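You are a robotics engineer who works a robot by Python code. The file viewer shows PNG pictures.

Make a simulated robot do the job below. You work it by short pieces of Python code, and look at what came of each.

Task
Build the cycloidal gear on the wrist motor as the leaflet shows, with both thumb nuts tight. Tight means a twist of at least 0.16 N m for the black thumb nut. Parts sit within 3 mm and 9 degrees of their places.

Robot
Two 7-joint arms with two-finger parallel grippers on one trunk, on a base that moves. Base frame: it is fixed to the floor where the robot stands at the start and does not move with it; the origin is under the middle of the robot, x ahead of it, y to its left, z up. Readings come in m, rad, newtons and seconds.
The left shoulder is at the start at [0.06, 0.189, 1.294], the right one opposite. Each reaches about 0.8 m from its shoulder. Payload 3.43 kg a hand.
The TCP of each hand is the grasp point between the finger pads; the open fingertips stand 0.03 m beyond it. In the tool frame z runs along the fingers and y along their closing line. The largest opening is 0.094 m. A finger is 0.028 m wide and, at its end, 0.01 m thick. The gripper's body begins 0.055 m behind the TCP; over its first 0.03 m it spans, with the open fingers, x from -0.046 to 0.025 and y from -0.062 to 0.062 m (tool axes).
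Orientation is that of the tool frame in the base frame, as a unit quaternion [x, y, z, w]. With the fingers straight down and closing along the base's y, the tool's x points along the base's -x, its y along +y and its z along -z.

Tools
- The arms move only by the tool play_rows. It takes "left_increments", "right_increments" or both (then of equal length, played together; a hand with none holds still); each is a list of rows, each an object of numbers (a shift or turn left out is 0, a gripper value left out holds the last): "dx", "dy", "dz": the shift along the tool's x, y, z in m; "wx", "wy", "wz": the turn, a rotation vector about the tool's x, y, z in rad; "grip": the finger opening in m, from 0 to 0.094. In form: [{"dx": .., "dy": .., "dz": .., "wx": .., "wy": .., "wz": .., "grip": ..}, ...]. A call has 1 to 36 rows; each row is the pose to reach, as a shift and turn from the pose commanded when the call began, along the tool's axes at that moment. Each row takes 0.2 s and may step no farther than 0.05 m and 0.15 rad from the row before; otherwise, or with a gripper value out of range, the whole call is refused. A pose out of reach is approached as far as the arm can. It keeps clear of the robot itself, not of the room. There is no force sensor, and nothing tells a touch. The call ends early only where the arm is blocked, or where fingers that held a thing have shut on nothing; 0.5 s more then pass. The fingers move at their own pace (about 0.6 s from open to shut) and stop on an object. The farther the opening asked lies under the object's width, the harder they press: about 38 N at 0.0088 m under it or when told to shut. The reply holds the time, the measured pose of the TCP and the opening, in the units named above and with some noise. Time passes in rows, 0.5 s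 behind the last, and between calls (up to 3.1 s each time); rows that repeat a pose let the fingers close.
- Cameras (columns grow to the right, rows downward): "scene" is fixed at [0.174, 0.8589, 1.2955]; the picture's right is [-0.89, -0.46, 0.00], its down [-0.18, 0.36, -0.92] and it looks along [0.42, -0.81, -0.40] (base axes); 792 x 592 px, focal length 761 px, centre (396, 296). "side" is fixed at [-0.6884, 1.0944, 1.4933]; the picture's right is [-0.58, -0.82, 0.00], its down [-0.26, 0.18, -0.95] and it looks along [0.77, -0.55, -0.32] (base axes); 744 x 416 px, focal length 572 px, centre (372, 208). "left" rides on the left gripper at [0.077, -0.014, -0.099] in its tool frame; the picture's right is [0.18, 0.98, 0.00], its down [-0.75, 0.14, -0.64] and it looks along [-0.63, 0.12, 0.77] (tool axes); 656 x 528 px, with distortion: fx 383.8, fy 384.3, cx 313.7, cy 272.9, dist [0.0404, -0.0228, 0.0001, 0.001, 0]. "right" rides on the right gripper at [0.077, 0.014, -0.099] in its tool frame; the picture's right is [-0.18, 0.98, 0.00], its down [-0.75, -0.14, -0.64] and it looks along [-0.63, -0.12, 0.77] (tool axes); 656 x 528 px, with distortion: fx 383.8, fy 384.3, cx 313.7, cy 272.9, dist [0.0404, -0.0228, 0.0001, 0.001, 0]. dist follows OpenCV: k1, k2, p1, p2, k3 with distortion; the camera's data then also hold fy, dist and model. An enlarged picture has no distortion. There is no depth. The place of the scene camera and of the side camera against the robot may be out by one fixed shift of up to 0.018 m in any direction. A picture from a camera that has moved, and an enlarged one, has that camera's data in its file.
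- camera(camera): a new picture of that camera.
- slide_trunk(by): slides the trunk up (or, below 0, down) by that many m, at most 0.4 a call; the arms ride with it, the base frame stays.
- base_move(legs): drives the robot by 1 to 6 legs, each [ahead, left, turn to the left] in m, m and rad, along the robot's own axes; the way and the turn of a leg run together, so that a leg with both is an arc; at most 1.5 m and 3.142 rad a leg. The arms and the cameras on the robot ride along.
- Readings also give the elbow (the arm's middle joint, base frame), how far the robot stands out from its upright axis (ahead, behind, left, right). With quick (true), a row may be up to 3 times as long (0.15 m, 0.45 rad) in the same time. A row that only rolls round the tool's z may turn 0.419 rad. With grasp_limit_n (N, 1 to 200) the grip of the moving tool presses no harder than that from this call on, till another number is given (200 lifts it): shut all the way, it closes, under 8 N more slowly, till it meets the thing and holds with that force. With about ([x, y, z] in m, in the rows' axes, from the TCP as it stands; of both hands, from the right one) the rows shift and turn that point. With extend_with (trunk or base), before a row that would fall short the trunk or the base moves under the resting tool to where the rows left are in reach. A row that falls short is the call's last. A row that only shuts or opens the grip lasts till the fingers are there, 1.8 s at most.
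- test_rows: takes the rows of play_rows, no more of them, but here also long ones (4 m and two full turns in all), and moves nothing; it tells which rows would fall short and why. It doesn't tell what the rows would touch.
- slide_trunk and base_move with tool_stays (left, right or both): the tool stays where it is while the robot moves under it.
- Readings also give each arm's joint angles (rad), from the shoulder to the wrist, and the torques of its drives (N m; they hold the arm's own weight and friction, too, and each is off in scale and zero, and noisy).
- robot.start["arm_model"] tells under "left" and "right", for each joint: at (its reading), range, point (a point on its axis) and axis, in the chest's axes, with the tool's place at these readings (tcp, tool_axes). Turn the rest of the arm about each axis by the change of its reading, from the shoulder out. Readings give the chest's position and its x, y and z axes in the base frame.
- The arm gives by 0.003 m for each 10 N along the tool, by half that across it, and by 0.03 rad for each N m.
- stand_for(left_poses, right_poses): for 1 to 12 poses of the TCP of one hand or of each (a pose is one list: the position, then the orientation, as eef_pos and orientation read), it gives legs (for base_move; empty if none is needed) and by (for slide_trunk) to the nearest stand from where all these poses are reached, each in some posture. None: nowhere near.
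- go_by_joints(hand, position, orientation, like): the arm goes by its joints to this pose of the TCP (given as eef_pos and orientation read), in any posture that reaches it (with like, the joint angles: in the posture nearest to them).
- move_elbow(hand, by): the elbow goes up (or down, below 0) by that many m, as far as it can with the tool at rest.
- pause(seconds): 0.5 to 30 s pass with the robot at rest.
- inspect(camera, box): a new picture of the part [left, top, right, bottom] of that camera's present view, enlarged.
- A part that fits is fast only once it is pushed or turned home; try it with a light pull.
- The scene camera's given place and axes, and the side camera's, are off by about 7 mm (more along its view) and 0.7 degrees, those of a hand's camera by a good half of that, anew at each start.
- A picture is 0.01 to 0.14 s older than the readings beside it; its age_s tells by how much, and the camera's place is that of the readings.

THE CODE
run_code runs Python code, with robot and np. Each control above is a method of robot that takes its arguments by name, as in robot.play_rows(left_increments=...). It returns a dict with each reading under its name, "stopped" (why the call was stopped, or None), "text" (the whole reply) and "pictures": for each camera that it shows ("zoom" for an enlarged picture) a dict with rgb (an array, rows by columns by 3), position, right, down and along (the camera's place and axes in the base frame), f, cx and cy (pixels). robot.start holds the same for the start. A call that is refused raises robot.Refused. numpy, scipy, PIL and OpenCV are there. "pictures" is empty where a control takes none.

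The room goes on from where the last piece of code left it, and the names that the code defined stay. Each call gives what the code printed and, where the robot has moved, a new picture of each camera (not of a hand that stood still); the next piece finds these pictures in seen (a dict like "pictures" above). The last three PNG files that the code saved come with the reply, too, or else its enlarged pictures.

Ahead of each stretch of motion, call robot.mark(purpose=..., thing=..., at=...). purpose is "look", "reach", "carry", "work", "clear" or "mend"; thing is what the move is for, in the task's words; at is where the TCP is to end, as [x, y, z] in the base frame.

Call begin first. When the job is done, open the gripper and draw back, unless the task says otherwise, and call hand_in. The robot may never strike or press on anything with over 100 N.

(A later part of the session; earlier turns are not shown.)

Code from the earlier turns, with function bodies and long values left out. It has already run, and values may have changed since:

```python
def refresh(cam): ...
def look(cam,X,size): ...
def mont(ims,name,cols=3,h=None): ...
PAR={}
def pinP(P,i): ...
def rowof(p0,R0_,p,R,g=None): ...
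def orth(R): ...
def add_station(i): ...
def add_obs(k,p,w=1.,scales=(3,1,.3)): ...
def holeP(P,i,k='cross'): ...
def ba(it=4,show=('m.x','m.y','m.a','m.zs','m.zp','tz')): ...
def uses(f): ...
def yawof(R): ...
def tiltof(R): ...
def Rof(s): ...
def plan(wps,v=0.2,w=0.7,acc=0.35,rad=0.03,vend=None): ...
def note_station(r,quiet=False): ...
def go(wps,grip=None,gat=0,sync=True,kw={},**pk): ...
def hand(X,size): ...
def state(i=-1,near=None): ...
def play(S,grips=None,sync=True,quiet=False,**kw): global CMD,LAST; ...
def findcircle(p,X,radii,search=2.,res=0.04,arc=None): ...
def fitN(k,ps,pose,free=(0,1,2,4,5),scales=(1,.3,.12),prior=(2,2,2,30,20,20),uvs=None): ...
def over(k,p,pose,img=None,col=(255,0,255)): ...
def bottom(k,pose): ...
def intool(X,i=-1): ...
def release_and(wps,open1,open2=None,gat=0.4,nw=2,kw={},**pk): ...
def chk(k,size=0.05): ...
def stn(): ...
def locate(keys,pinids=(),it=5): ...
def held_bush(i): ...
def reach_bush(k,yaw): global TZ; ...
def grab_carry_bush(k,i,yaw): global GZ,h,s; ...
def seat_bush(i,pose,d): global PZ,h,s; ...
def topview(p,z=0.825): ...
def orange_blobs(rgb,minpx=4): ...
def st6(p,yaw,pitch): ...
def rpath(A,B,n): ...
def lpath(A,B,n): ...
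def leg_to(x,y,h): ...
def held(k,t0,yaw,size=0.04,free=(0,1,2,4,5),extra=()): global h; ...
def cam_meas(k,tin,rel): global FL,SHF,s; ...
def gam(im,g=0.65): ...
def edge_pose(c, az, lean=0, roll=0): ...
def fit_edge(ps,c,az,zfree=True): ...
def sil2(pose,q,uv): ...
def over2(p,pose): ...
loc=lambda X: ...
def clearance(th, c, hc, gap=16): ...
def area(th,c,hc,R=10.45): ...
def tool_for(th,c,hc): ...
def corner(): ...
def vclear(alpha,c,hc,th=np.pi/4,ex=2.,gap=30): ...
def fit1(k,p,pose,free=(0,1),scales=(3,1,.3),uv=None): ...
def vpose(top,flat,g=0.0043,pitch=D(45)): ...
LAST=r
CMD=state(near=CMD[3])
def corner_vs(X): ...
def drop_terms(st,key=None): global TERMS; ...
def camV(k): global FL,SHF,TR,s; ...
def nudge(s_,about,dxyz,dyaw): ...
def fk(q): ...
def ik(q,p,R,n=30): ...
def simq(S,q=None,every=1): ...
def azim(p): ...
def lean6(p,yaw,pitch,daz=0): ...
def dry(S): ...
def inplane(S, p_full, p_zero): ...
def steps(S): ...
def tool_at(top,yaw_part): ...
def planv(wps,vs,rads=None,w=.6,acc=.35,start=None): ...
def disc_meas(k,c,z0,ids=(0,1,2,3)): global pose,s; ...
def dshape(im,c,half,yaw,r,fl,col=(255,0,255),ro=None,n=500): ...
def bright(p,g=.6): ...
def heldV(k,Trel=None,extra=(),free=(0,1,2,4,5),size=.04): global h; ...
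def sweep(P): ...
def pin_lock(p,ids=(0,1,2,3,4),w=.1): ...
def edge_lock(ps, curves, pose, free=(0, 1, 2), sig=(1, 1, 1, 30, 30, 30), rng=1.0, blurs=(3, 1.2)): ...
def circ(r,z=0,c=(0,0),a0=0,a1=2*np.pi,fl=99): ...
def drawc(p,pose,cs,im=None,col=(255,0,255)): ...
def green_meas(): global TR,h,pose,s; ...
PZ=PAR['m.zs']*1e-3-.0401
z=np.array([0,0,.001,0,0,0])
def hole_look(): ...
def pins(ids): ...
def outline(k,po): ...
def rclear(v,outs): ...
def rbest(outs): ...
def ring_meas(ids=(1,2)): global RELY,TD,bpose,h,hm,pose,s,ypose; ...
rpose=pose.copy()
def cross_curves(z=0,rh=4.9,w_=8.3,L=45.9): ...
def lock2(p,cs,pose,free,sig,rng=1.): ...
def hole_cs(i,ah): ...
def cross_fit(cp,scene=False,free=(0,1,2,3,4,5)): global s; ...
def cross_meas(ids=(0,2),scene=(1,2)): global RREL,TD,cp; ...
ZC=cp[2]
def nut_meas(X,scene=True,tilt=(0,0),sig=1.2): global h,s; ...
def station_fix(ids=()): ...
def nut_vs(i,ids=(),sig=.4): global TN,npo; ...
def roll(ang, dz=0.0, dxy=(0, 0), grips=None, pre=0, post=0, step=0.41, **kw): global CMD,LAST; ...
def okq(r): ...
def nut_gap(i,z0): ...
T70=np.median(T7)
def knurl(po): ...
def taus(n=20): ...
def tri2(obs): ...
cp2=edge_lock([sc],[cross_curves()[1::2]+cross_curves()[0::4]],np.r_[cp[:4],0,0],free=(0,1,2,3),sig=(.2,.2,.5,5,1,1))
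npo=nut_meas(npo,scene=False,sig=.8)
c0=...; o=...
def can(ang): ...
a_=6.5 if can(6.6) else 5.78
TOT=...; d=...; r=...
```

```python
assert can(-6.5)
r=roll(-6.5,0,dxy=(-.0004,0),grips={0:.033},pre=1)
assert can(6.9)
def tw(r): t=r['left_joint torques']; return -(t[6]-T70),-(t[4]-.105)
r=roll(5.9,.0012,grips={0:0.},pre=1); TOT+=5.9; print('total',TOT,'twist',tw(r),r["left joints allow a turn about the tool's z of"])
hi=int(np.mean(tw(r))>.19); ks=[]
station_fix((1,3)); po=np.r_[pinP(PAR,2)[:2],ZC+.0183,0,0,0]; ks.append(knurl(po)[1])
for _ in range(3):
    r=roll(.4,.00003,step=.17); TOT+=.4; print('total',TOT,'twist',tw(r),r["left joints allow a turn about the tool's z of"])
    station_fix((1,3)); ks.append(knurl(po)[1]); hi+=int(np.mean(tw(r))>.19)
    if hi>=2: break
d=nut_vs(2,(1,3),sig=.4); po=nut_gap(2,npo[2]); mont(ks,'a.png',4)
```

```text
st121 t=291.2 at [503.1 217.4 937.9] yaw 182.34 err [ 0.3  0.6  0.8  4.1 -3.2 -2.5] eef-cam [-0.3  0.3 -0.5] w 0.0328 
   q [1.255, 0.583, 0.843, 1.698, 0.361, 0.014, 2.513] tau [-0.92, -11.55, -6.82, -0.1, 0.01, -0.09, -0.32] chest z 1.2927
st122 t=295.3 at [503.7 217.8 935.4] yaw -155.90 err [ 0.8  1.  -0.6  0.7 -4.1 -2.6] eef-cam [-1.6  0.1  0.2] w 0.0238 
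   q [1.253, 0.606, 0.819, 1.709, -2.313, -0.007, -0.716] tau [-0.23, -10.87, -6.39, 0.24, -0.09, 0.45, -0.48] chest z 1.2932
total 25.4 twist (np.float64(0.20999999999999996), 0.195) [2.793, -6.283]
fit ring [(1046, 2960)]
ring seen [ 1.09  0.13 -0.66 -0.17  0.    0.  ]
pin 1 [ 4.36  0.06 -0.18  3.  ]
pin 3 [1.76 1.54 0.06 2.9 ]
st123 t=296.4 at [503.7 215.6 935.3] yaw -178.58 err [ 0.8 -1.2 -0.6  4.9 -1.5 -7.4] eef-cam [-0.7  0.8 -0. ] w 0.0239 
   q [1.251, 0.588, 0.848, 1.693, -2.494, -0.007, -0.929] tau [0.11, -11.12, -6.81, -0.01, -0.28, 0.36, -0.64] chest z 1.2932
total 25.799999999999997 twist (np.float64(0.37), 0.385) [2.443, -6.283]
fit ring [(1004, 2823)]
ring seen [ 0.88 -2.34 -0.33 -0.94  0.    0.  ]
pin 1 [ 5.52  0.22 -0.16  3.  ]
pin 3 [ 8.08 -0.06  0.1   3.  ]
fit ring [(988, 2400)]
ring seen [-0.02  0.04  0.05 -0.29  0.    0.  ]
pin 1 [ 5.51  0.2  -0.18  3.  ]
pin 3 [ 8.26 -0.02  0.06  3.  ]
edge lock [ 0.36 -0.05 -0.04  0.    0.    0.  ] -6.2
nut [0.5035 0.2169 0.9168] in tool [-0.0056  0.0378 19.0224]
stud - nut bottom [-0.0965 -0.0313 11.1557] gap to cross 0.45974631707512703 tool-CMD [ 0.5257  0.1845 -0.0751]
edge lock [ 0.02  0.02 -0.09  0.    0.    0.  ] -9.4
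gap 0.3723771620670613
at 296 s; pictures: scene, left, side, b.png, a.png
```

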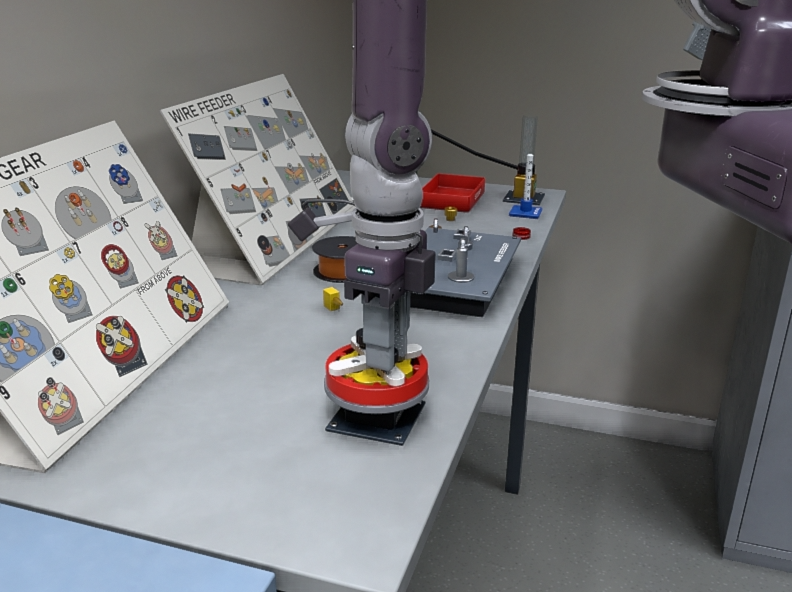

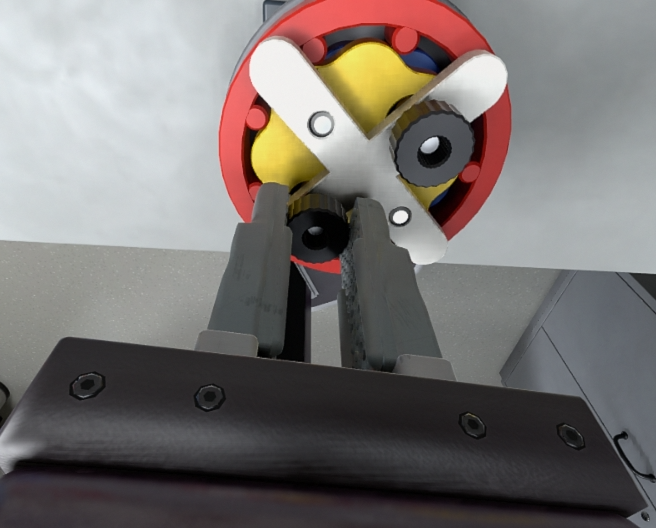

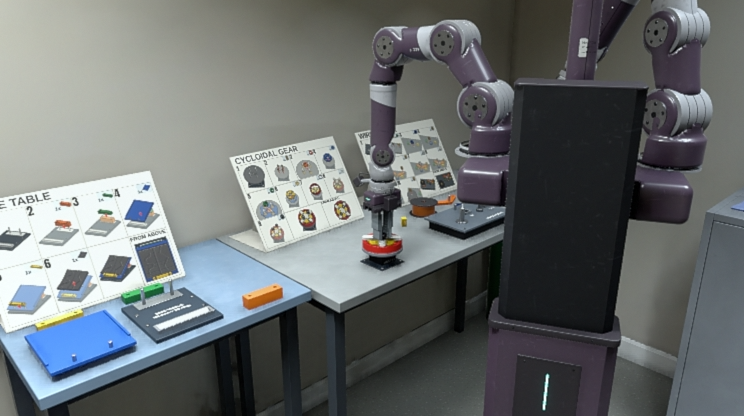

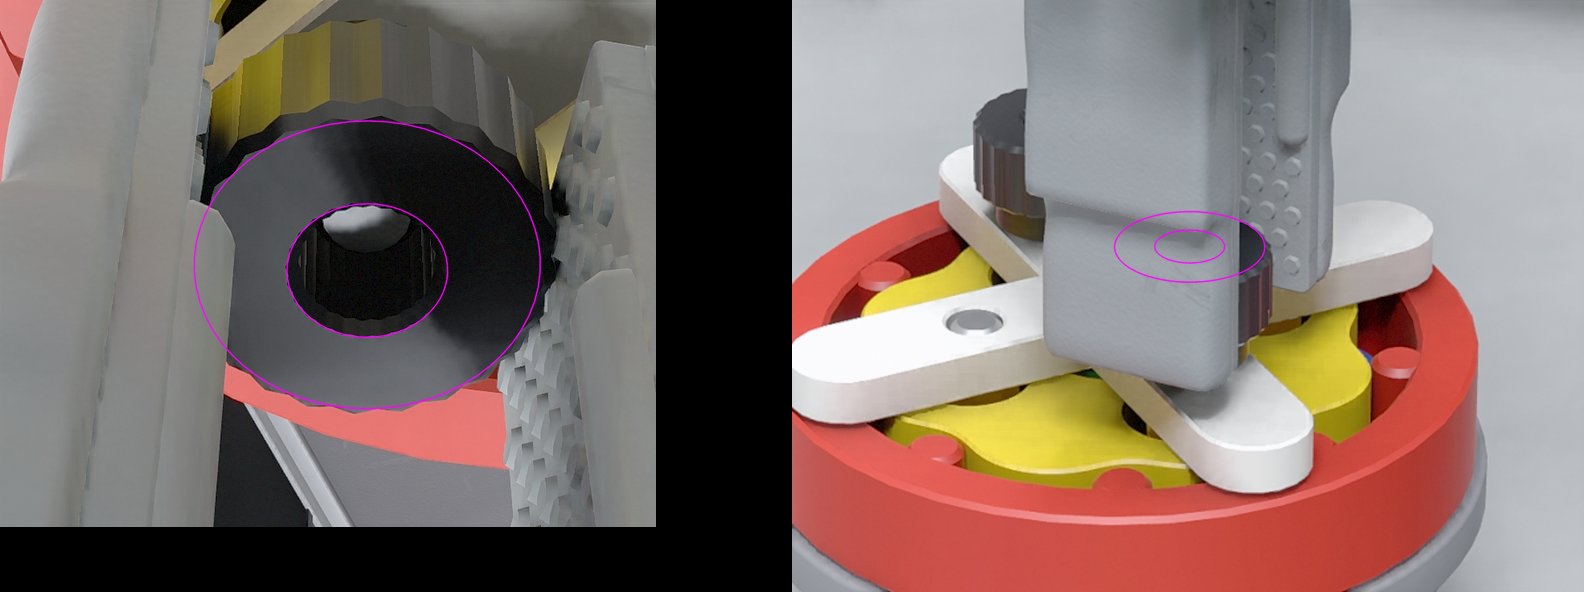

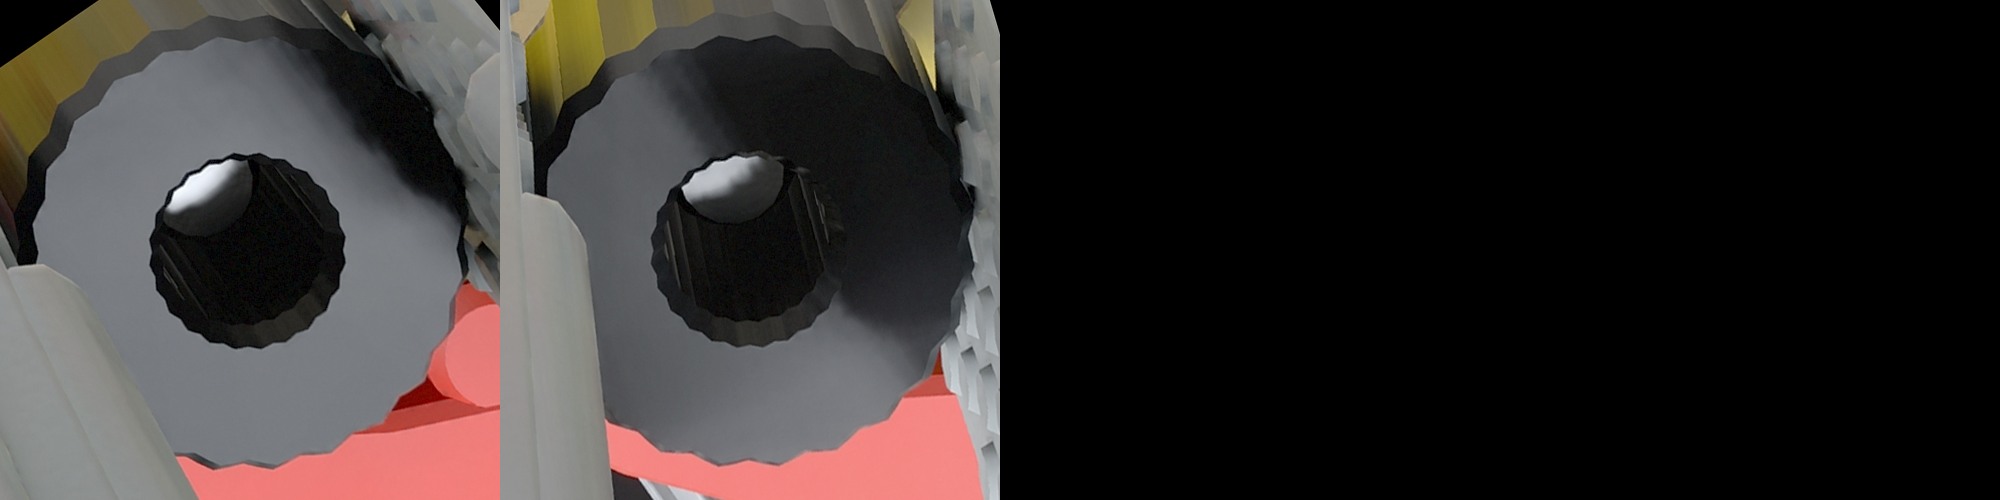

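```python
up=CMD+[0,0,.12,0,0,0]; S=planv([up],[.15]); t_=robot.test_rows(left_increments=[rowof(CMD[:3],Rof(CMD),s_[:3],Rof(s_)) for s_ in S])['text']; print(t_)
if 'every row is in reach' in t_:
    robot.mark(purpose='clear',thing='black thumb nut',at=[float(x) for x in up[:3]])
    r=play([CMD.copy()]+list(S),{0:.036,4:.07},sync=False)
    station_fix((1,3)); h=hand(pinP(PAR,4),.14); s=look('scene',pinP(PAR,4),.11); sd=robot.inspect(camera='side',box=[340,205,430,280])['pictures']['zoom']
    lf=robot.inspect(camera='scene',box=[85,265,215,385])['pictures']['zoom']
    mont([h['rgb'],s['rgb'],sd['rgb'],lf['rgb']],'a.png',2)
    s1=bright(look('scene',pinP(PAR,4)+[0,0,.02],.05))
    for i in (0,2): print(i,(edge_lock([s1],[[circ(5.25),circ(11.3)]],np.r_[pinP(PAR,i)[:2],ZC+.018,0,0,0],free=(2,))[2]-cp2[2])*1e3)
    pr=fitN('ring',[h,s],rpose,free=(0,1,2,3,4,5)); print((pr[:3]-np.r_[pinP(PAR,4)[:2],PZ+.02])*1e3,np.degrees(pr[3:]))
    mont([robot.start['pictures']['scene']['rgb'],refresh('scene')['rgb']],'b.png',2)
```

```text
left hand would fall short: row 5, 6, 7 (row 5: joint 5 at its end (1 is at the shoulder); short by 0.01 m and 0.0 rad; another posture of the arm reaches the last pose; with extend_with the robot looks for a place from which the rows are in reach)
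at 296 s; pictures: scene, side
```

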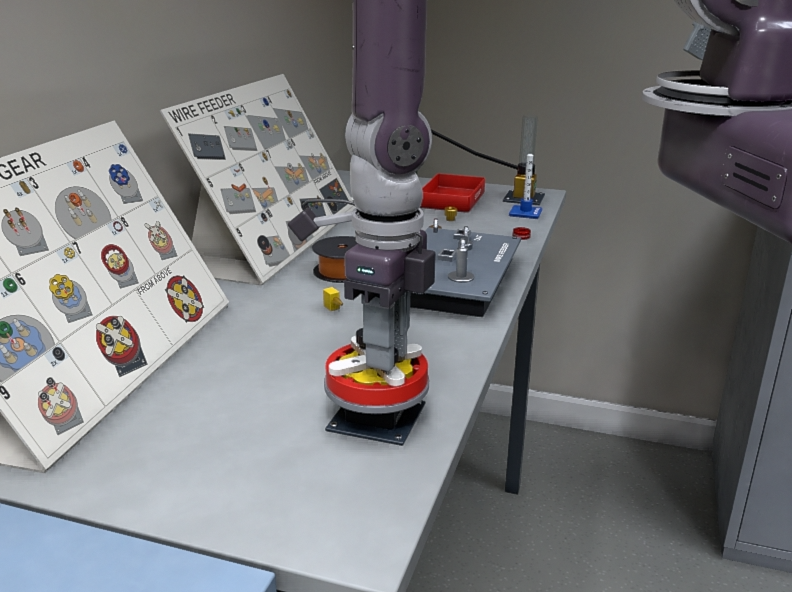

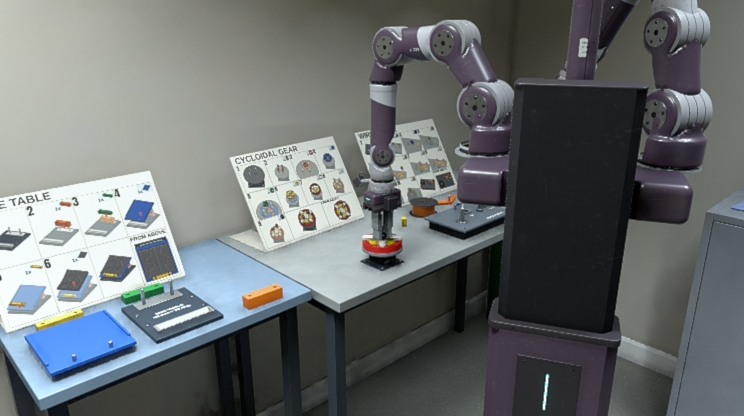

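```python
print(LAST['trunk travel left (down, up)'])
robot.mark(purpose='clear',thing='black thumb nut',at=[float(x) for x in CMD[:3]+[0,0,.115]])
r=play([CMD.copy()],{0:.04},sync=False)
r=robot.slide_trunk(by=.115); LAST=r; CMD[2]+=.115; print(r['stopped']); note_station(r)
station_fix((1,3)); h=hand(pinP(PAR,4),.14); s=look('scene',pinP(PAR,4),.11); sd=robot.inspect(camera='side',box=[340,205,430,280])['pictures']['zoom']
lf=robot.inspect(camera='scene',box=[85,265,215,385])['pictures']['zoom']
mont([h['rgb'],s['rgb'],sd['rgb'],lf['rgb']],'a.png',2)
s1=bright(look('scene',pinP(PAR,4)+[0,0,.02],.05))
for i in (0,2): print(i,(edge_lock([s1],[[circ(5.25),circ(11.3)]],np.r_[pinP(PAR,i)[:2],ZC+.018,0,0,0],free=(2,))[2]-cp2[2])*1e3)
pr=fitN('ring',[h,s],rpose,free=(0,1,2,3,4,5)); print((pr[:3]-np.r_[pinP(PAR,4)[:2],PZ+.02])*1e3,np.degrees(pr[3:]))
mont([robot.start['pictures']['scene']['rgb'],refresh('scene')['rgb']],'b.png',2)
```

```text
[-0.865, 0.125]
st124 t=296.9 at [502.9 217.2 935.5] yaw -179.06 err [ 0.1  0.4 -0.3 -3.5 -2.7 -4.7] eef-cam [ 0.4  0.3 -0.4] w 0.0399 
   q [1.253, 0.592, 0.843, 1.696, -2.499, -0.007, -0.934] tau [-1.21, -10.88, -7.02, -0.13, 0.08, 0.13, -0.27] chest z 1.2932
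None
st125 t=298.9 at [ 503.4  218.4 1050.3] yaw -179.06 err [ 0.6  1.6 -0.6 -3.5 -2.6 -4.9] eef-cam [-0.3  0.5  0.9] w 0.0399 
   q [1.253, 0.6, 0.829, 1.703, -2.03, -0.005, -1.401] tau [-1.02, -11.53, -6.82, -0.49, 0.05, 0.05, -0.24] chest z 1.4069
fit ring [(1151, 2360)]
ring seen [ 0.   -0.12 -0.36 -1.09  0.    0.  ]
pin 1 [ 6.31 -0.06 -0.02  3.  ]
pin 3 [ 5.1   0.   -0.08  3.  ]
edge lock [0.   0.   0.29 0.   0.   0.  ] -10.3
0 18.21258866900488
edge lock [0.   0.   0.29 0.   0.   0.  ] -9.1
2 18.219439810549076
fit ring [(1014, 2133), (1477, 2979)]
[-0.3201  0.2447 -0.2171] [-82.2831   0.0948   0.0475]
at 299 s; pictures: scene, right, left, side, a.png, b.png
```

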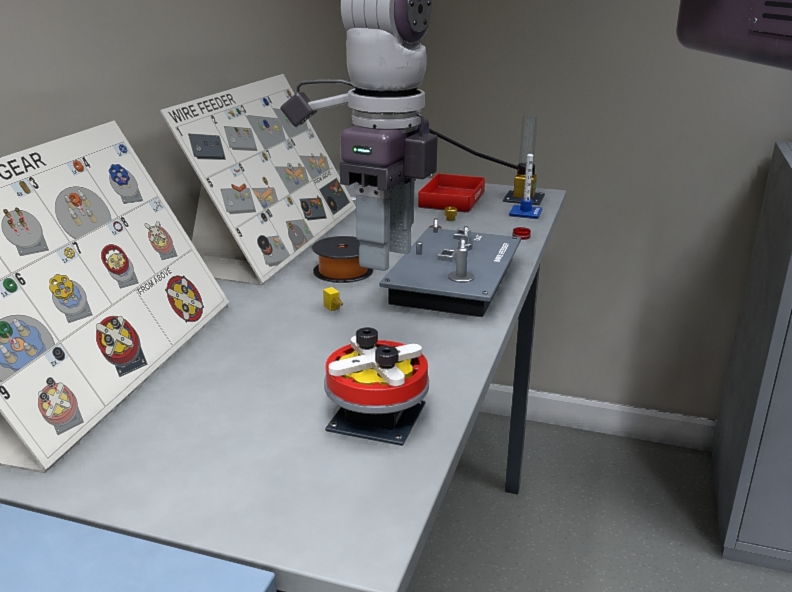

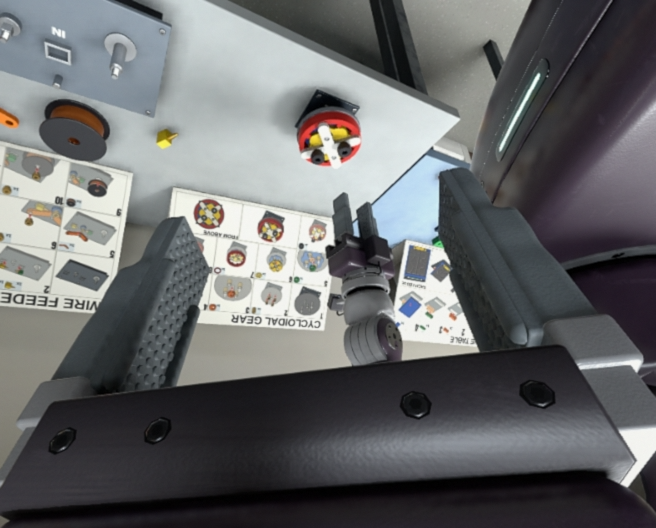

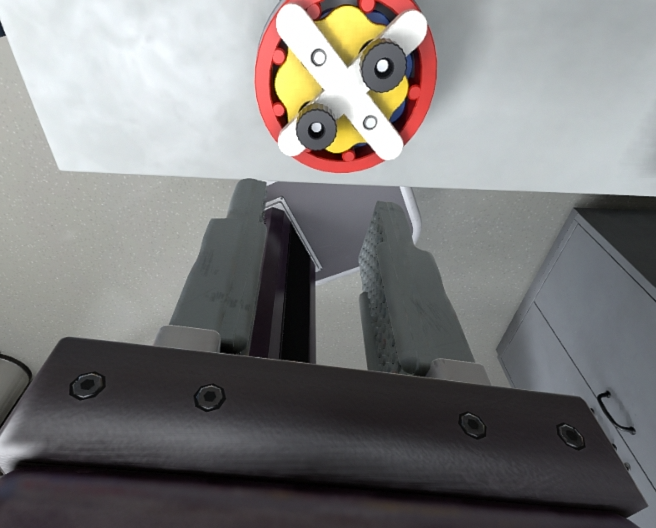

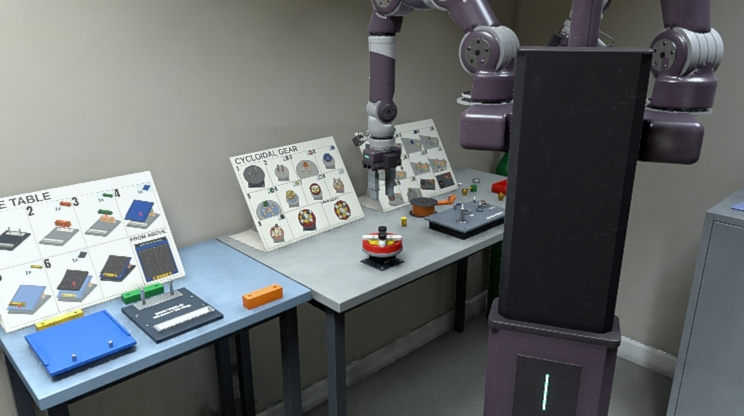

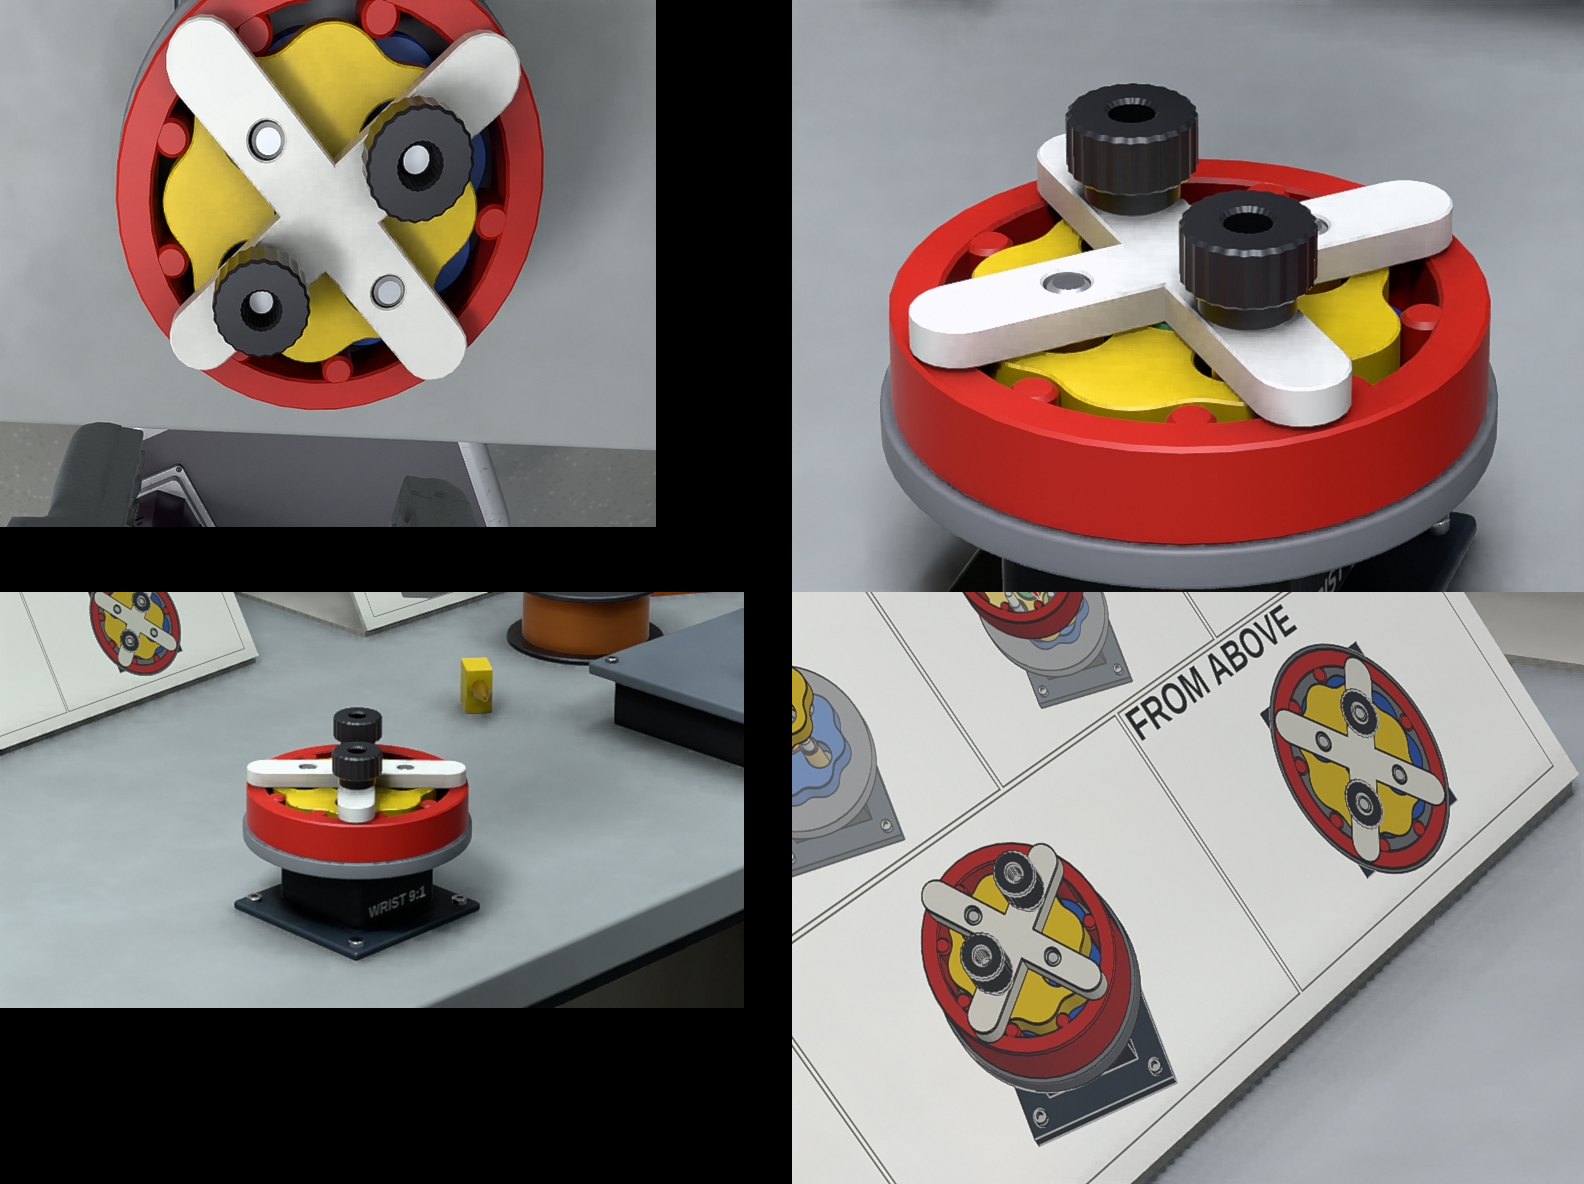

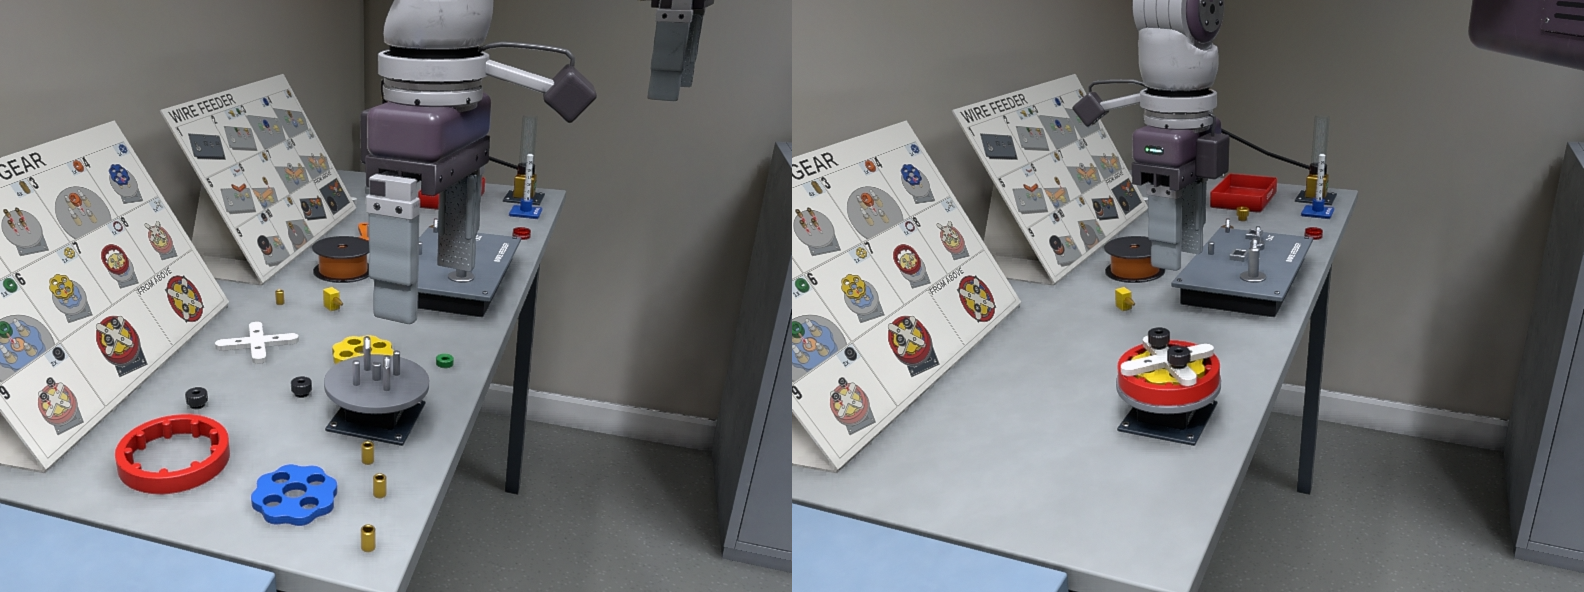

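Request:
hand_in()

```text
Handed in.
```

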